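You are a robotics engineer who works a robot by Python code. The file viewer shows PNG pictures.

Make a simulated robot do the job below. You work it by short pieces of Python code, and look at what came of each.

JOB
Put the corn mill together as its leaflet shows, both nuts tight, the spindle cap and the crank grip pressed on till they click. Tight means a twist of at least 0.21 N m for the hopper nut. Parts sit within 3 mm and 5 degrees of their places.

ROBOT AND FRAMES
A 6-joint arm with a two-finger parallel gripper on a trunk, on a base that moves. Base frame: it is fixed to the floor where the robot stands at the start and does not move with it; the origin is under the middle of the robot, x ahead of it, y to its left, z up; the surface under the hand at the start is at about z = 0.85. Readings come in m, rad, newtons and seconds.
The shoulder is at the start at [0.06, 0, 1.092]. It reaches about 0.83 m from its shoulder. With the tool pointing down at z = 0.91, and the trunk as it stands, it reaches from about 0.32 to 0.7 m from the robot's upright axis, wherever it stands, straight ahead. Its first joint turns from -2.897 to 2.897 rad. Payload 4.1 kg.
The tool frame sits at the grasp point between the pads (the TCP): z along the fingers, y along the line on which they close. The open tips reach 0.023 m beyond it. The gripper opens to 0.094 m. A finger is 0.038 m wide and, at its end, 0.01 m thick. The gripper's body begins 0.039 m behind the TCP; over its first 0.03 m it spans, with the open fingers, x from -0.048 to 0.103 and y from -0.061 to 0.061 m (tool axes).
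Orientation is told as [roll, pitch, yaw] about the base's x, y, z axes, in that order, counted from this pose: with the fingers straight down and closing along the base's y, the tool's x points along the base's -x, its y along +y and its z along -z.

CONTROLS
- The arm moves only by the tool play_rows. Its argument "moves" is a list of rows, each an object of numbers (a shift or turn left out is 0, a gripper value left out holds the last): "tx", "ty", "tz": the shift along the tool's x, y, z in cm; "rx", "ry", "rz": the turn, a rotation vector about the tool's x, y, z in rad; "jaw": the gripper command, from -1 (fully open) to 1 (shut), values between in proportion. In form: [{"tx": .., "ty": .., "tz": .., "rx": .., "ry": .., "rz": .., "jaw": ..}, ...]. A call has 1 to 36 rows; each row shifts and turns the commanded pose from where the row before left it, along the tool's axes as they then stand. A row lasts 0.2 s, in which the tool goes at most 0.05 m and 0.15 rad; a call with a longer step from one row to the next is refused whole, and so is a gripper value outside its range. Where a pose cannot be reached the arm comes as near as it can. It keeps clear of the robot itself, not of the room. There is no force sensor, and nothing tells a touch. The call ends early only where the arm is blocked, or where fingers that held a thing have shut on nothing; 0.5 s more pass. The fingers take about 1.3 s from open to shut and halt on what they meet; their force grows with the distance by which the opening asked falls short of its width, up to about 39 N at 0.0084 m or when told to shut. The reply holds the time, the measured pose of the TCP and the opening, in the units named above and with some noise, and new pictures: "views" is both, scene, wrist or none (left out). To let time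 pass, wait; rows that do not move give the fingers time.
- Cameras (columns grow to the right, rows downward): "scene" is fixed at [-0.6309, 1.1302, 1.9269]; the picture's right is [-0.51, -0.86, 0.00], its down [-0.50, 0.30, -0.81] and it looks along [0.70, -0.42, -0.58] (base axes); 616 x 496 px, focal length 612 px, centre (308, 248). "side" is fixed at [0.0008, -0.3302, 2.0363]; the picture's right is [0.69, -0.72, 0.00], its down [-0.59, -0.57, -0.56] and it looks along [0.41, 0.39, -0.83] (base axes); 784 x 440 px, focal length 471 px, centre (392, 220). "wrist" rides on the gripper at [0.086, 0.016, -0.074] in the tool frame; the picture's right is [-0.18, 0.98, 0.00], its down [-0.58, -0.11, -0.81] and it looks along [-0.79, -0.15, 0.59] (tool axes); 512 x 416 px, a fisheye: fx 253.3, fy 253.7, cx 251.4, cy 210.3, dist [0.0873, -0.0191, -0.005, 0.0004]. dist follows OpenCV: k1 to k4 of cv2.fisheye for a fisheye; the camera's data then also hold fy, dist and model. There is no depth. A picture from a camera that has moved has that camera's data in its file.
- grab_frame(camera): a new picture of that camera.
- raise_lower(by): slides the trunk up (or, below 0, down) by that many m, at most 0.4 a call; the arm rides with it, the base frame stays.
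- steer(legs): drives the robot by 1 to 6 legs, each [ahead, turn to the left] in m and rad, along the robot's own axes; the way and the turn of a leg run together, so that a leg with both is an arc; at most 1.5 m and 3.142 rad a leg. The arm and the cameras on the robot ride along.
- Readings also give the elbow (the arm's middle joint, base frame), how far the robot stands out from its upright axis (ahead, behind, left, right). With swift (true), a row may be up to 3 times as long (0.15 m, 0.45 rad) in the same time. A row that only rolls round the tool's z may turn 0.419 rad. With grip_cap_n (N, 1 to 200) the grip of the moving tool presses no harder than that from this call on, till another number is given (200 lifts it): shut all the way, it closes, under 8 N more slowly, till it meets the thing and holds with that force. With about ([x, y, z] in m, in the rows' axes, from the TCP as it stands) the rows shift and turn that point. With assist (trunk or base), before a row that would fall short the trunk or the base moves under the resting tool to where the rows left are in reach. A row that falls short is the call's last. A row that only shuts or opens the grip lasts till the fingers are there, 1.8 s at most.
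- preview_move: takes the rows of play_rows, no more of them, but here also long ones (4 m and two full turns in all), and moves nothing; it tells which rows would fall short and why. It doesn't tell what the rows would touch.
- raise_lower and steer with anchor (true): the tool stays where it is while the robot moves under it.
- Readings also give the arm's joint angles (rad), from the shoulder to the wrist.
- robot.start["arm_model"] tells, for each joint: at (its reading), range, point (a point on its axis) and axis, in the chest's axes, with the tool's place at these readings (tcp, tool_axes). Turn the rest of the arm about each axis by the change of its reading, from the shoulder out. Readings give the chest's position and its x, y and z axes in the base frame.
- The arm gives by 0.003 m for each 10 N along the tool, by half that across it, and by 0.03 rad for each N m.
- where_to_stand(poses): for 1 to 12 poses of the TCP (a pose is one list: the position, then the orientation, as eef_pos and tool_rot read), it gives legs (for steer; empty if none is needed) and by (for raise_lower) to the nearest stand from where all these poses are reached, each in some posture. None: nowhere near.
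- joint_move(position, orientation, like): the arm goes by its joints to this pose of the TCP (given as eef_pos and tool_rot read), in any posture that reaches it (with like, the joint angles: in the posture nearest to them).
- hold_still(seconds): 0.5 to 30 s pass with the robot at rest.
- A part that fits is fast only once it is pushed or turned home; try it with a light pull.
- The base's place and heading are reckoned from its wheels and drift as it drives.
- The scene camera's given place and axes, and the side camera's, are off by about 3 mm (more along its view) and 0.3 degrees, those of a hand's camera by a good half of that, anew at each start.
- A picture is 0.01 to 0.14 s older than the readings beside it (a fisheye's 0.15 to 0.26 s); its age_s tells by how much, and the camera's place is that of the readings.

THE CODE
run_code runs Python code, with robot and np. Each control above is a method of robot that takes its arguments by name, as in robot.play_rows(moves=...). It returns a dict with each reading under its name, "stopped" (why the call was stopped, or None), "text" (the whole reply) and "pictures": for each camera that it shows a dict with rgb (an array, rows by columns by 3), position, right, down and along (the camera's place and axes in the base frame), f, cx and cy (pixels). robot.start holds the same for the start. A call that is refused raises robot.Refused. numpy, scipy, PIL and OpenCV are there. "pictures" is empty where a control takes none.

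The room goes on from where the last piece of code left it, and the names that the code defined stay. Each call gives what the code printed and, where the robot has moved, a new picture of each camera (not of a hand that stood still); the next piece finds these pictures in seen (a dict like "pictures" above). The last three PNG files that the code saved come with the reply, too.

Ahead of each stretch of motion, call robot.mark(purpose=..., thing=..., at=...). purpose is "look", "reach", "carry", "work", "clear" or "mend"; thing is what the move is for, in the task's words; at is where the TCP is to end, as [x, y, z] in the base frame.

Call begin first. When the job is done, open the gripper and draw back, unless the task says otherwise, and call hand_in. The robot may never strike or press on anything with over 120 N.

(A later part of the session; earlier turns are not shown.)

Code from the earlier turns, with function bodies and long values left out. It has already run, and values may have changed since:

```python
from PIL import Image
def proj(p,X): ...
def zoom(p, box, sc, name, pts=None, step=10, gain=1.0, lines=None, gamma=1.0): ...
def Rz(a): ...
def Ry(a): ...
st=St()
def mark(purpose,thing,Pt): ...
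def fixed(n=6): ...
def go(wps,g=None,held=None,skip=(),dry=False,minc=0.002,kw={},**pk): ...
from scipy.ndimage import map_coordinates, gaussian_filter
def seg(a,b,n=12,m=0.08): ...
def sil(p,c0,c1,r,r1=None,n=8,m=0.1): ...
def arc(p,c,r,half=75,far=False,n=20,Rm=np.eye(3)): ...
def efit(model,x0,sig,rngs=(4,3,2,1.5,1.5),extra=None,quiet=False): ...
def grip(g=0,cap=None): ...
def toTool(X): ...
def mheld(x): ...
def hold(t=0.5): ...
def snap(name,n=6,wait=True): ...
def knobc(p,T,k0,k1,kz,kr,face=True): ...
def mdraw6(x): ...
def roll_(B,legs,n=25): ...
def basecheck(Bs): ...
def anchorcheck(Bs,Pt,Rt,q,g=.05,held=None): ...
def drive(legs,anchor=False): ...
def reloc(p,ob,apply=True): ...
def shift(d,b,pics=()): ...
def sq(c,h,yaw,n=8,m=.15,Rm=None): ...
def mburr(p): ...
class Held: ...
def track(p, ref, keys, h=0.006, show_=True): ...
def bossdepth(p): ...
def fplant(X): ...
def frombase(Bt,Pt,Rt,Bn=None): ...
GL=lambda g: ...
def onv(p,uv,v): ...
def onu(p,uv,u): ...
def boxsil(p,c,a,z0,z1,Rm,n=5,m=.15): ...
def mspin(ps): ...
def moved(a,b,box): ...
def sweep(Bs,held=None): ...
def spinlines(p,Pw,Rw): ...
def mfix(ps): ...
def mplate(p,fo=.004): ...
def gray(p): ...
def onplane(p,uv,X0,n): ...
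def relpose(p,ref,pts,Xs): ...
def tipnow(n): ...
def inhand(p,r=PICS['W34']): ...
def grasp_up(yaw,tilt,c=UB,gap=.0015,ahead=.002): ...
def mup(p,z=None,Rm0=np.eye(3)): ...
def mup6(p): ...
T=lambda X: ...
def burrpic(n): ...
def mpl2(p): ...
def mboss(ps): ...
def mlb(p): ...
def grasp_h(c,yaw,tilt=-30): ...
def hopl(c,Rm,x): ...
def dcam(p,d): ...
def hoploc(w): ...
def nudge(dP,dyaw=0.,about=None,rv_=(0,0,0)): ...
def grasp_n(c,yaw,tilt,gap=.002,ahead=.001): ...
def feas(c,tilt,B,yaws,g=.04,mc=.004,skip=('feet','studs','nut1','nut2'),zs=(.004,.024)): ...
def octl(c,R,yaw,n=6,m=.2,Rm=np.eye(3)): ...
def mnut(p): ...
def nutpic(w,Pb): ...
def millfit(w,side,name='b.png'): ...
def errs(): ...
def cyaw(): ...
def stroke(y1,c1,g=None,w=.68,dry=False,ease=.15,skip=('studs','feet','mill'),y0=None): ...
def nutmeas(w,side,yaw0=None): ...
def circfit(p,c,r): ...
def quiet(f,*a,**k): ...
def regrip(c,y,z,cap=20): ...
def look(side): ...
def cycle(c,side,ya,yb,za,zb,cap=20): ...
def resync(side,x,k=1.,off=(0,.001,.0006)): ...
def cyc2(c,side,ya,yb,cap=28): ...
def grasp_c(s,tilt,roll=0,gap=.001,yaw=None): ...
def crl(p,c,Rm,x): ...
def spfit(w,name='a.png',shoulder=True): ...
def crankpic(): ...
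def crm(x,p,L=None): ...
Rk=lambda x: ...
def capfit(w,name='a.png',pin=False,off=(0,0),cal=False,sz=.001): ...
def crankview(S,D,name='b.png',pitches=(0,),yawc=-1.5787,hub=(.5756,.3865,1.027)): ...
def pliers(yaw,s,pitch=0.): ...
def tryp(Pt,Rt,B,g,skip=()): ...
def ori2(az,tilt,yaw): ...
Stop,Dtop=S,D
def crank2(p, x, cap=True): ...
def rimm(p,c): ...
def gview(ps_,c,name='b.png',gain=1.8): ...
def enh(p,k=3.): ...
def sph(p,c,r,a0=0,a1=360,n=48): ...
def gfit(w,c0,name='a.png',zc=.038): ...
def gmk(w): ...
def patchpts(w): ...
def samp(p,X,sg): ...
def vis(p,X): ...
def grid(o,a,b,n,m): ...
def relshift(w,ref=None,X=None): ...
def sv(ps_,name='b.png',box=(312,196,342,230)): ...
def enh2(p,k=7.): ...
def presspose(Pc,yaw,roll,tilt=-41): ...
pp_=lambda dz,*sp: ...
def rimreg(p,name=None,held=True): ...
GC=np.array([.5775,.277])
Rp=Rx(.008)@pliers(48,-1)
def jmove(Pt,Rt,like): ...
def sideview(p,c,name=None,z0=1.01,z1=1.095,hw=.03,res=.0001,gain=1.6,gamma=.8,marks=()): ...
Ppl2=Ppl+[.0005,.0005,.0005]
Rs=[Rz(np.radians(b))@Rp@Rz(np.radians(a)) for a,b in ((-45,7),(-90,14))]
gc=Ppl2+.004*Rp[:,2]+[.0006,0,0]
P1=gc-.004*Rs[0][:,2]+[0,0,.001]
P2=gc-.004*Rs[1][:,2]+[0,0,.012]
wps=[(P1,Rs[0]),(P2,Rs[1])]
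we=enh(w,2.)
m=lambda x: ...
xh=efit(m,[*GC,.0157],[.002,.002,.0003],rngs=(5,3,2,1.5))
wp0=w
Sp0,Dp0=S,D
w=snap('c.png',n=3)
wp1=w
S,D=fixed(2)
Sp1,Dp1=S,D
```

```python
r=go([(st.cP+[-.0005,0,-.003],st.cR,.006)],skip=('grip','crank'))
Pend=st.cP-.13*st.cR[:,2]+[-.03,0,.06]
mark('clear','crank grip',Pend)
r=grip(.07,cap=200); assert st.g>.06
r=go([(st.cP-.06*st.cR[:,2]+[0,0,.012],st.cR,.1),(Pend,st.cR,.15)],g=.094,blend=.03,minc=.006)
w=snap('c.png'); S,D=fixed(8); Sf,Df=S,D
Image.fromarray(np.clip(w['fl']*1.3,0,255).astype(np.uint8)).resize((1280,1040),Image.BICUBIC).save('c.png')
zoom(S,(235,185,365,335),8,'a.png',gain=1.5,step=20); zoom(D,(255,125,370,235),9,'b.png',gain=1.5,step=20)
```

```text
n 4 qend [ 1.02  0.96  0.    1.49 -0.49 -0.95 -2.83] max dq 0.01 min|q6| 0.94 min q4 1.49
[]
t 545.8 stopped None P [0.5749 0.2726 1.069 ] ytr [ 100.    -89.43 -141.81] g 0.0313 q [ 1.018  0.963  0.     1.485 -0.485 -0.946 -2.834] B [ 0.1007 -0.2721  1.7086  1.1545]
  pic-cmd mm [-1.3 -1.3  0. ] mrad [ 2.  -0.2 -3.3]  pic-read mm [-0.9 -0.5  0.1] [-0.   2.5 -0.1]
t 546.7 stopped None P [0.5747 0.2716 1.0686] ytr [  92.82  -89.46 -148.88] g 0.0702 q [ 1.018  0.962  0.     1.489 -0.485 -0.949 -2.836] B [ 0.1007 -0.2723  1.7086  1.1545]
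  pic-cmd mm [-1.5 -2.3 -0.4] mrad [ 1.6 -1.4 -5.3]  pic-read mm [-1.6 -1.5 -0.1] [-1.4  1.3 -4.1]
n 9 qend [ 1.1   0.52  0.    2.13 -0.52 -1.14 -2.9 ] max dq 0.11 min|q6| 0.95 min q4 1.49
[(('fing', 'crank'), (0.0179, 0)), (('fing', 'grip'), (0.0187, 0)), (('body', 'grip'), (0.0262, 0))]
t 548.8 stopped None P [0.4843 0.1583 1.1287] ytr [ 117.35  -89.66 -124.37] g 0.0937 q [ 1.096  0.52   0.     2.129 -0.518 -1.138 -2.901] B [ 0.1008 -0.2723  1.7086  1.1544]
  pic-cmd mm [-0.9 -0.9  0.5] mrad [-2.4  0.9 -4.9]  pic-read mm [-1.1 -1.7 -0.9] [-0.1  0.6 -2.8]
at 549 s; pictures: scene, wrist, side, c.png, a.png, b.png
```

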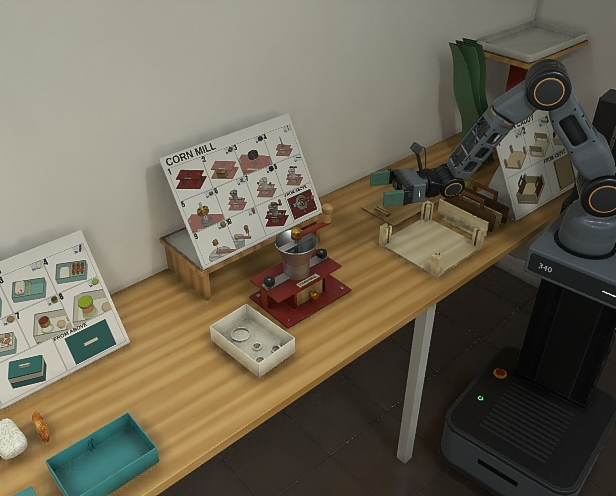

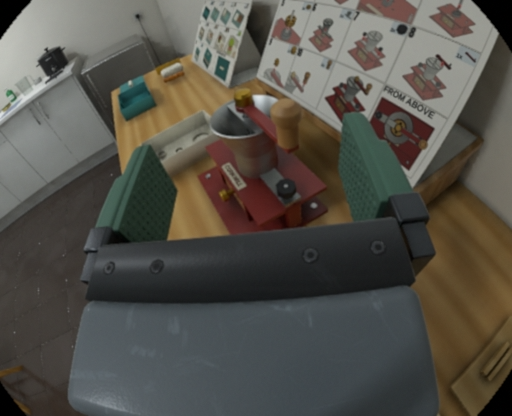

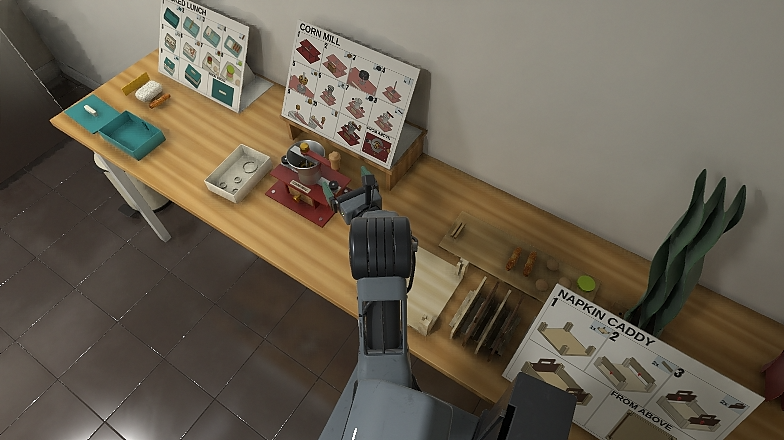

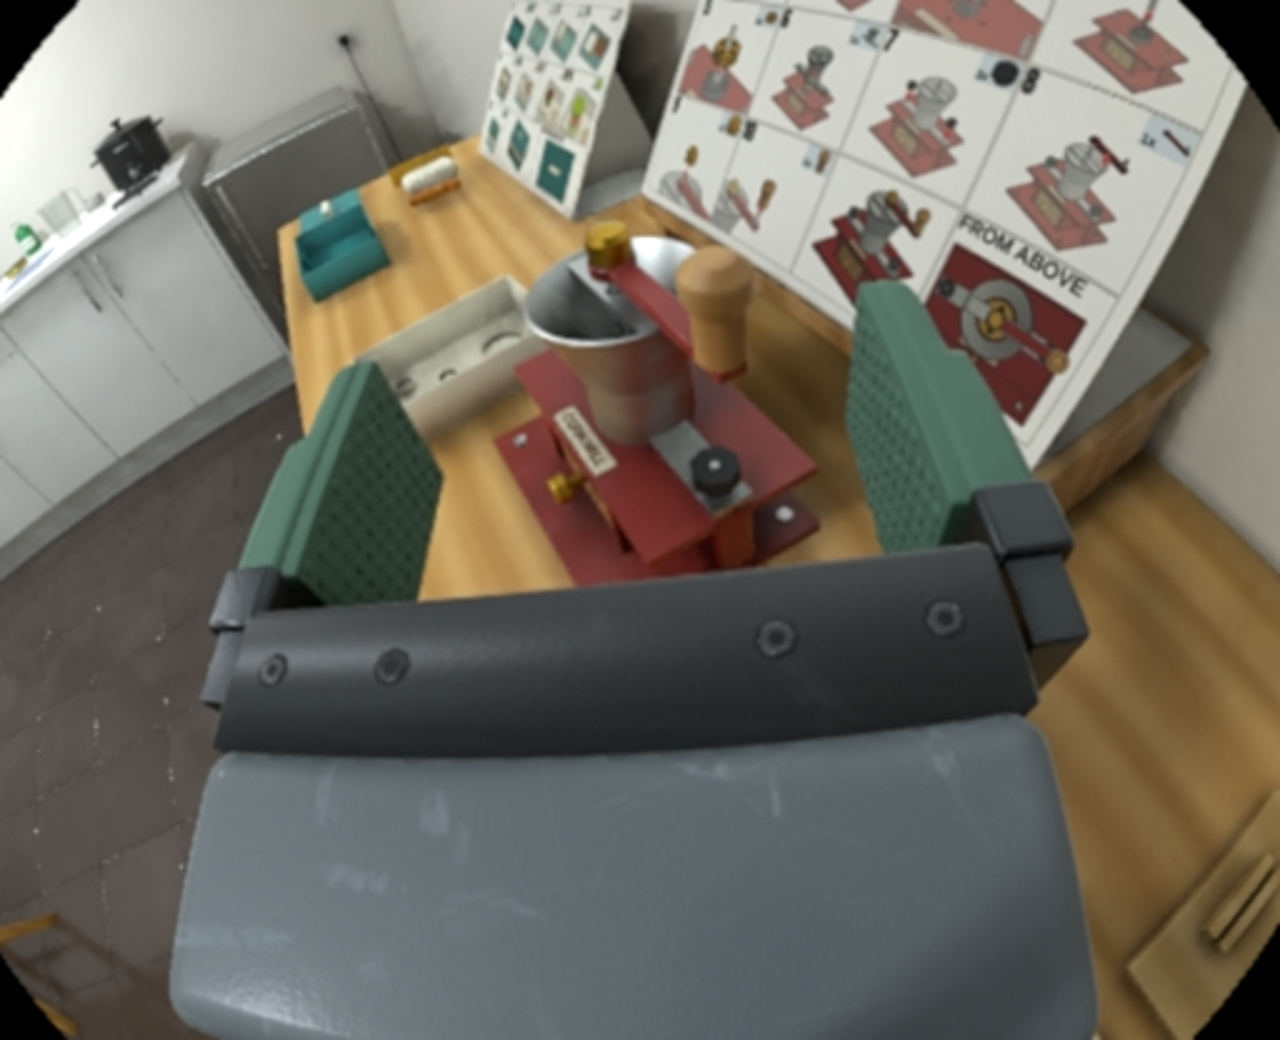

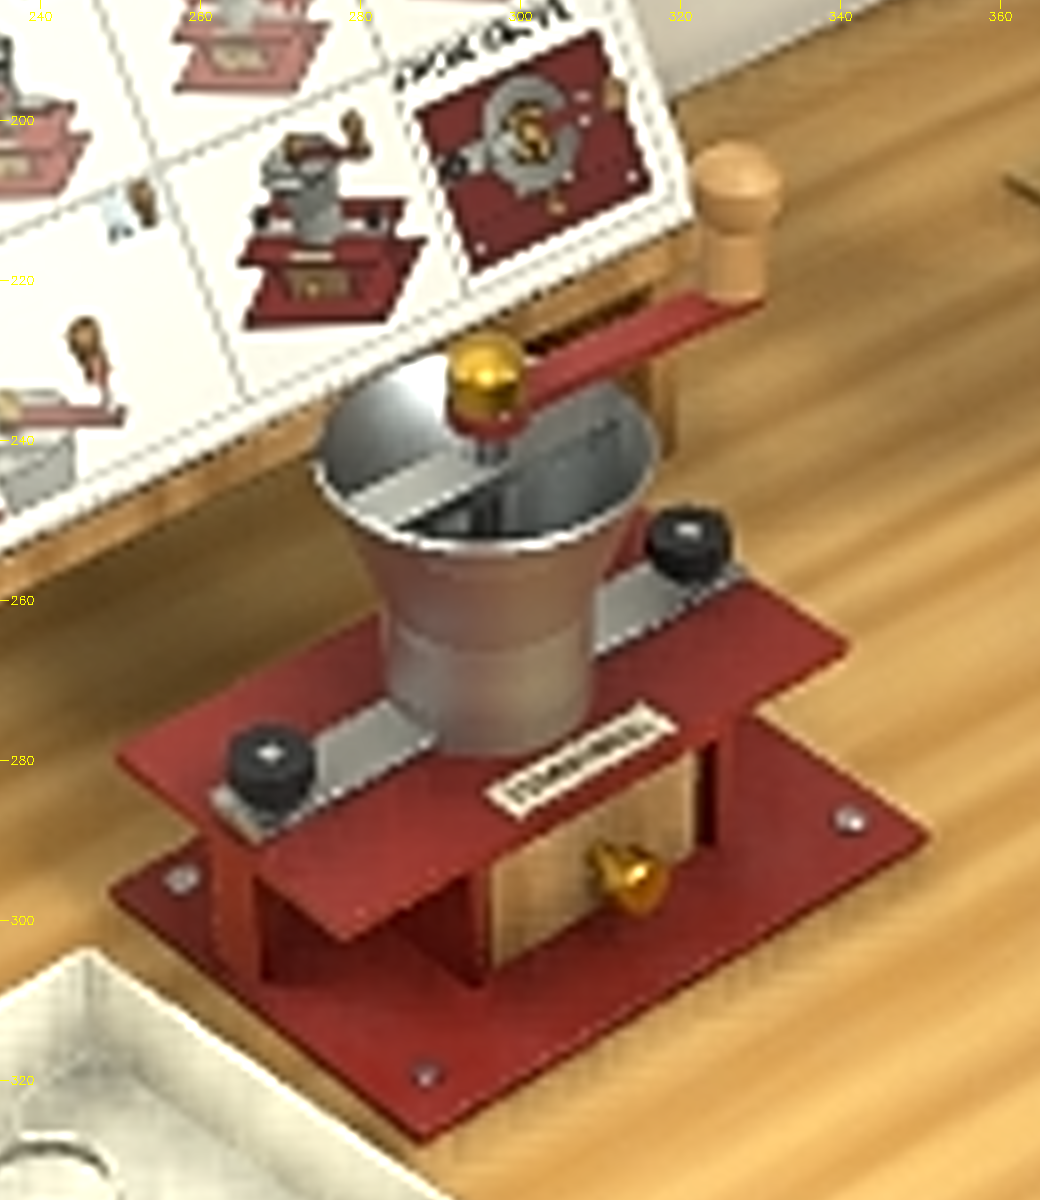

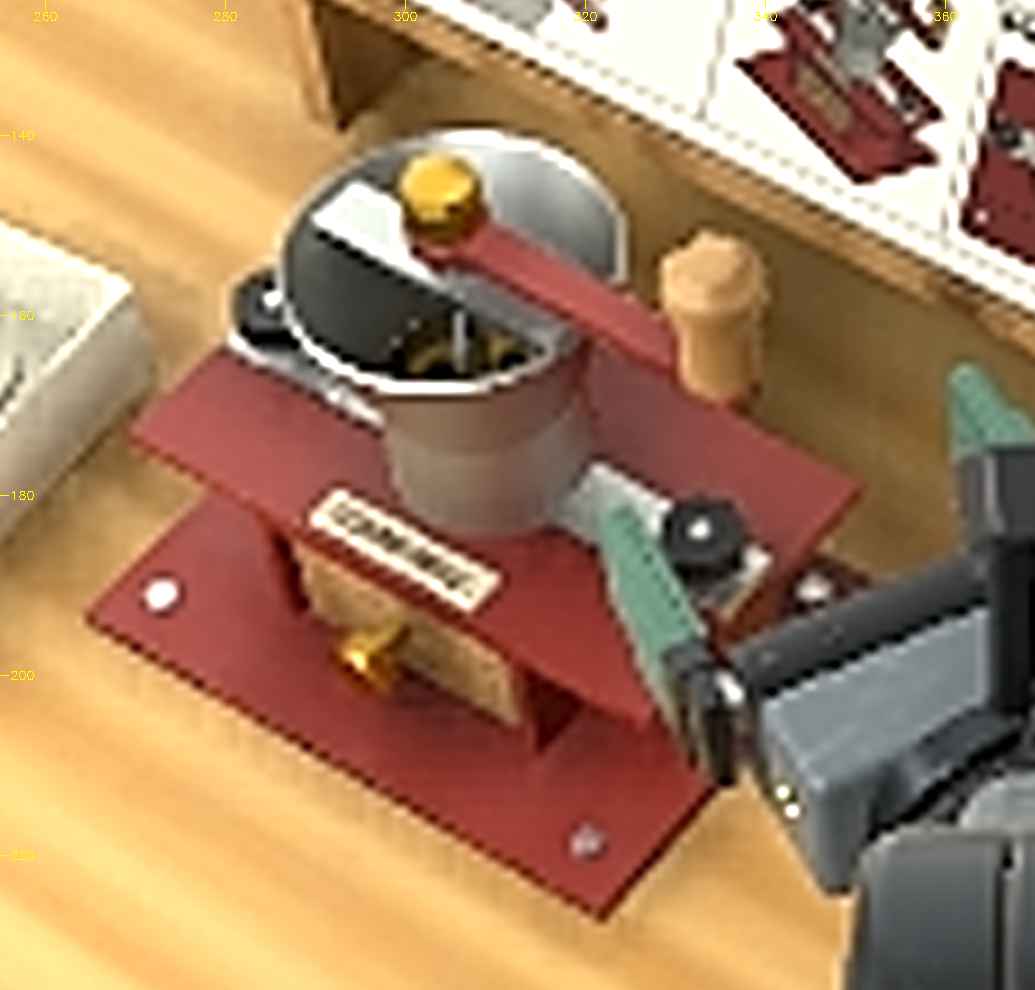

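```python
def crank3(p,x):
    Rm=Rz(x[3])@Ry(x[4]); A=lambda *X:np.array(x[:3])+Rm@np.array(X,float); h=.0087; wd=.0075
    s=np.sign(((p['position']-A(0,0,0))@Rm)[1]); e=.06 if p.get('model') else .08
    L_=[seg(A(.02,-s*wd,h),A(e,-s*wd,h),24),seg(A(.016,s*wd,0),A(.10,s*wd,0),24)]+sil(p,A(.1078,0,h),A(.1078,0,h+.018),.0117)+[arc(p,A(0,0,0),.0136,40,False,10,Rm),arc(p,np.array(x[:3])+[0,0,h+.0137],.013,80,True)]
    return [(p,l) for l in L_]
m=lambda x:crank3(Sf,x)+crank3(Df,x)
xf=efit(m,[.5757,.385,1.0275,-1.565,.02],[.002,.002,.002,.03,.03],rngs=(2,1.5,1.5)); print('pitch',np.degrees(xf[4]),'yaw',np.degrees(xf[3]))
ims=[]
for nm,p in (('scene',Sf),('side',Df)):
    a=robot.start['pictures'][nm]['rgb'].astype(float); b=p['fl'].astype(float); b=b*np.median(a.mean(2)/np.maximum(b.mean(2),1))
    d_=np.clip(np.abs(gaussian_filter(a-b,(1,1,0))).max(2)*5,0,255)
    im=np.hstack([a,np.repeat(d_[...,None],3,2)]).astype(np.uint8); Image.fromarray(im).save(nm+'d.png')
Image.fromarray(np.hstack([zoom(p,(250,195,345,325),8,None,gain=1.5,step=10) for p in (Stop,Sf)])).save('a.png')
```

```text
fit [0.5764, 0.38581, 1.02764, -1.55835, 0.04561] 
  sd [0.00049, 0.0003, 0.00041, 0.00618, 0.00745] n 178 med px 0.26
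pitch 2.613011122679467 yaw -89.28677047929457
at 549 s; pictures: scened.png, sided.png, a.png
```

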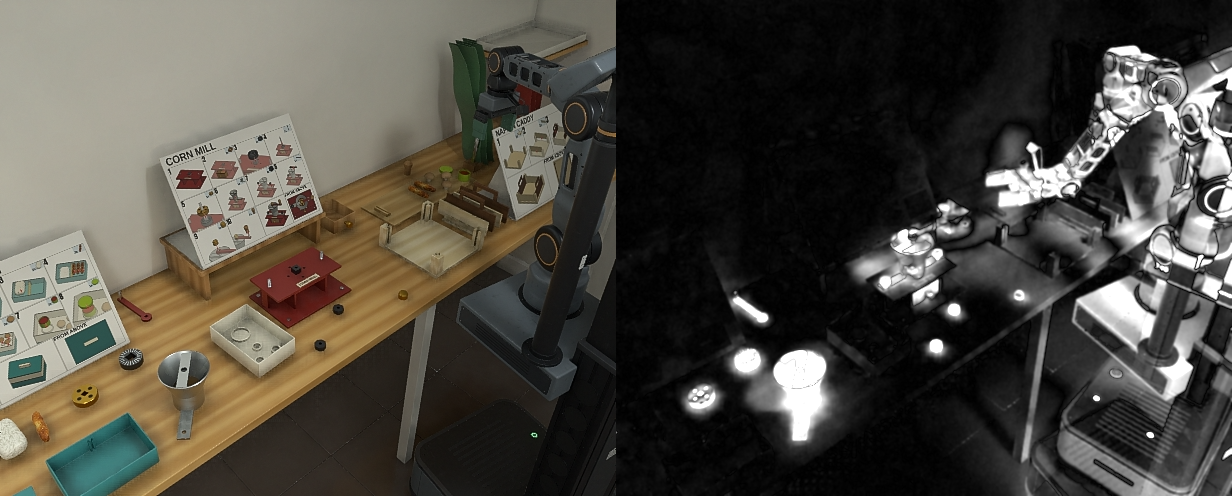

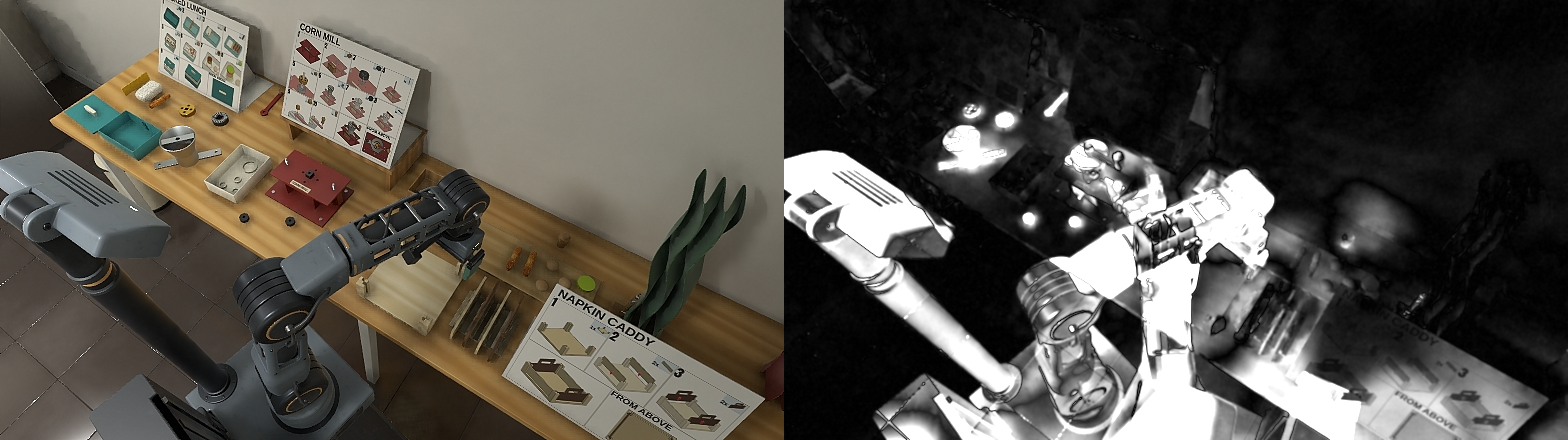

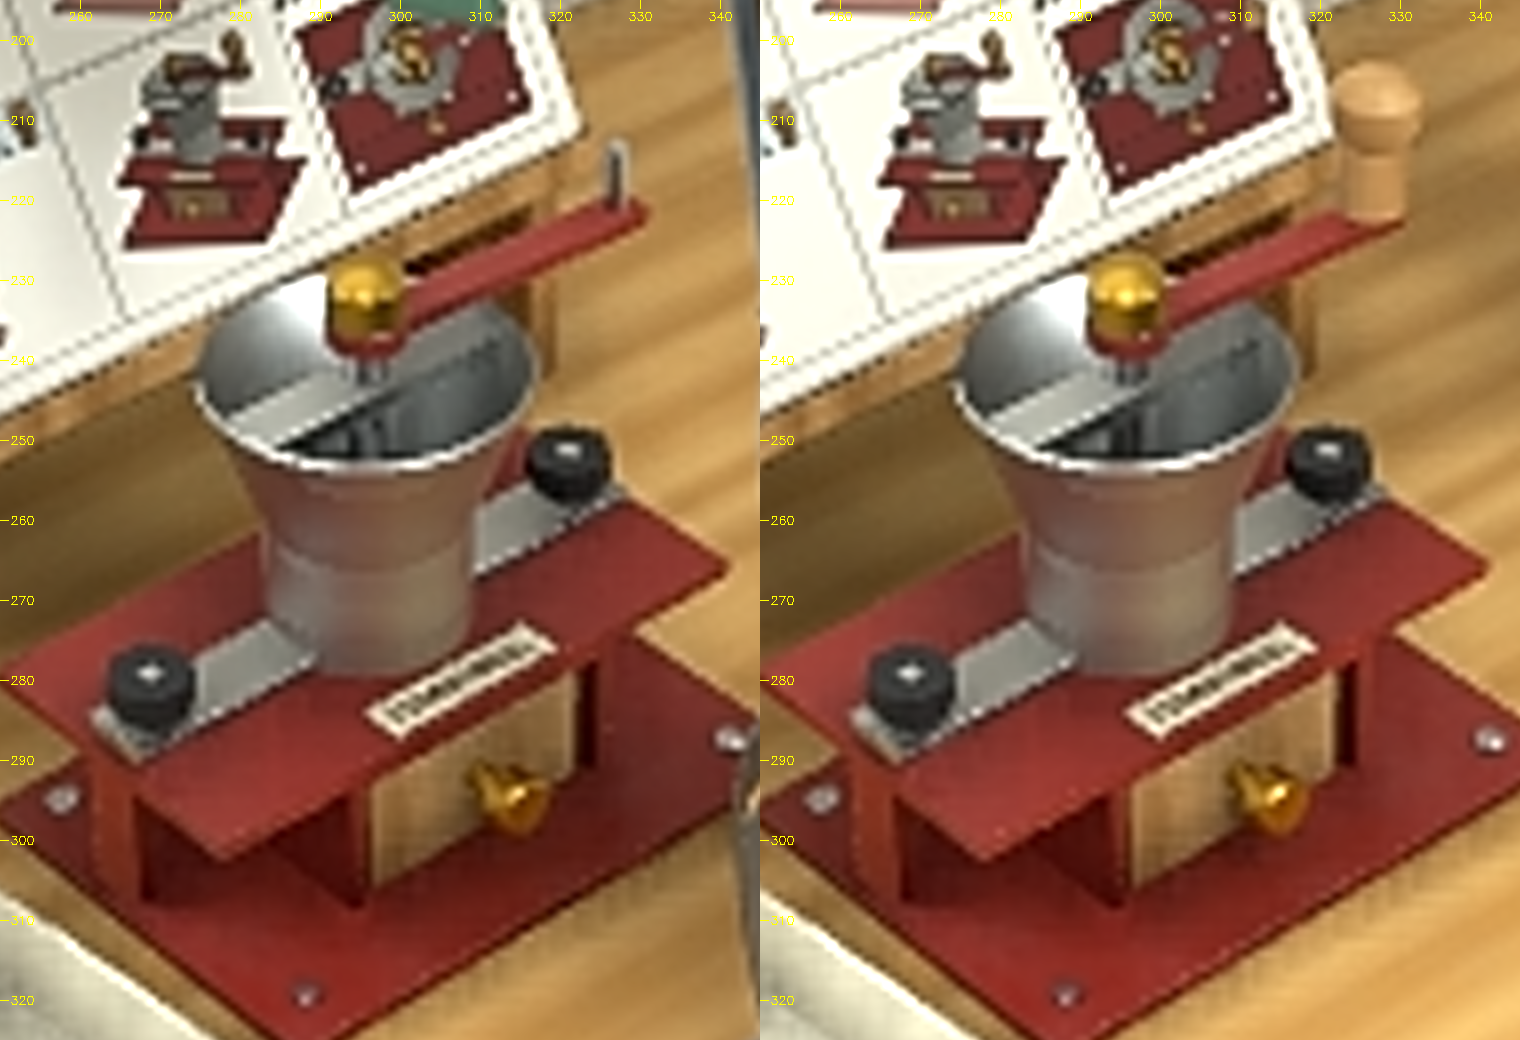

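Request:
hand_in()

```text
Handed in.
```

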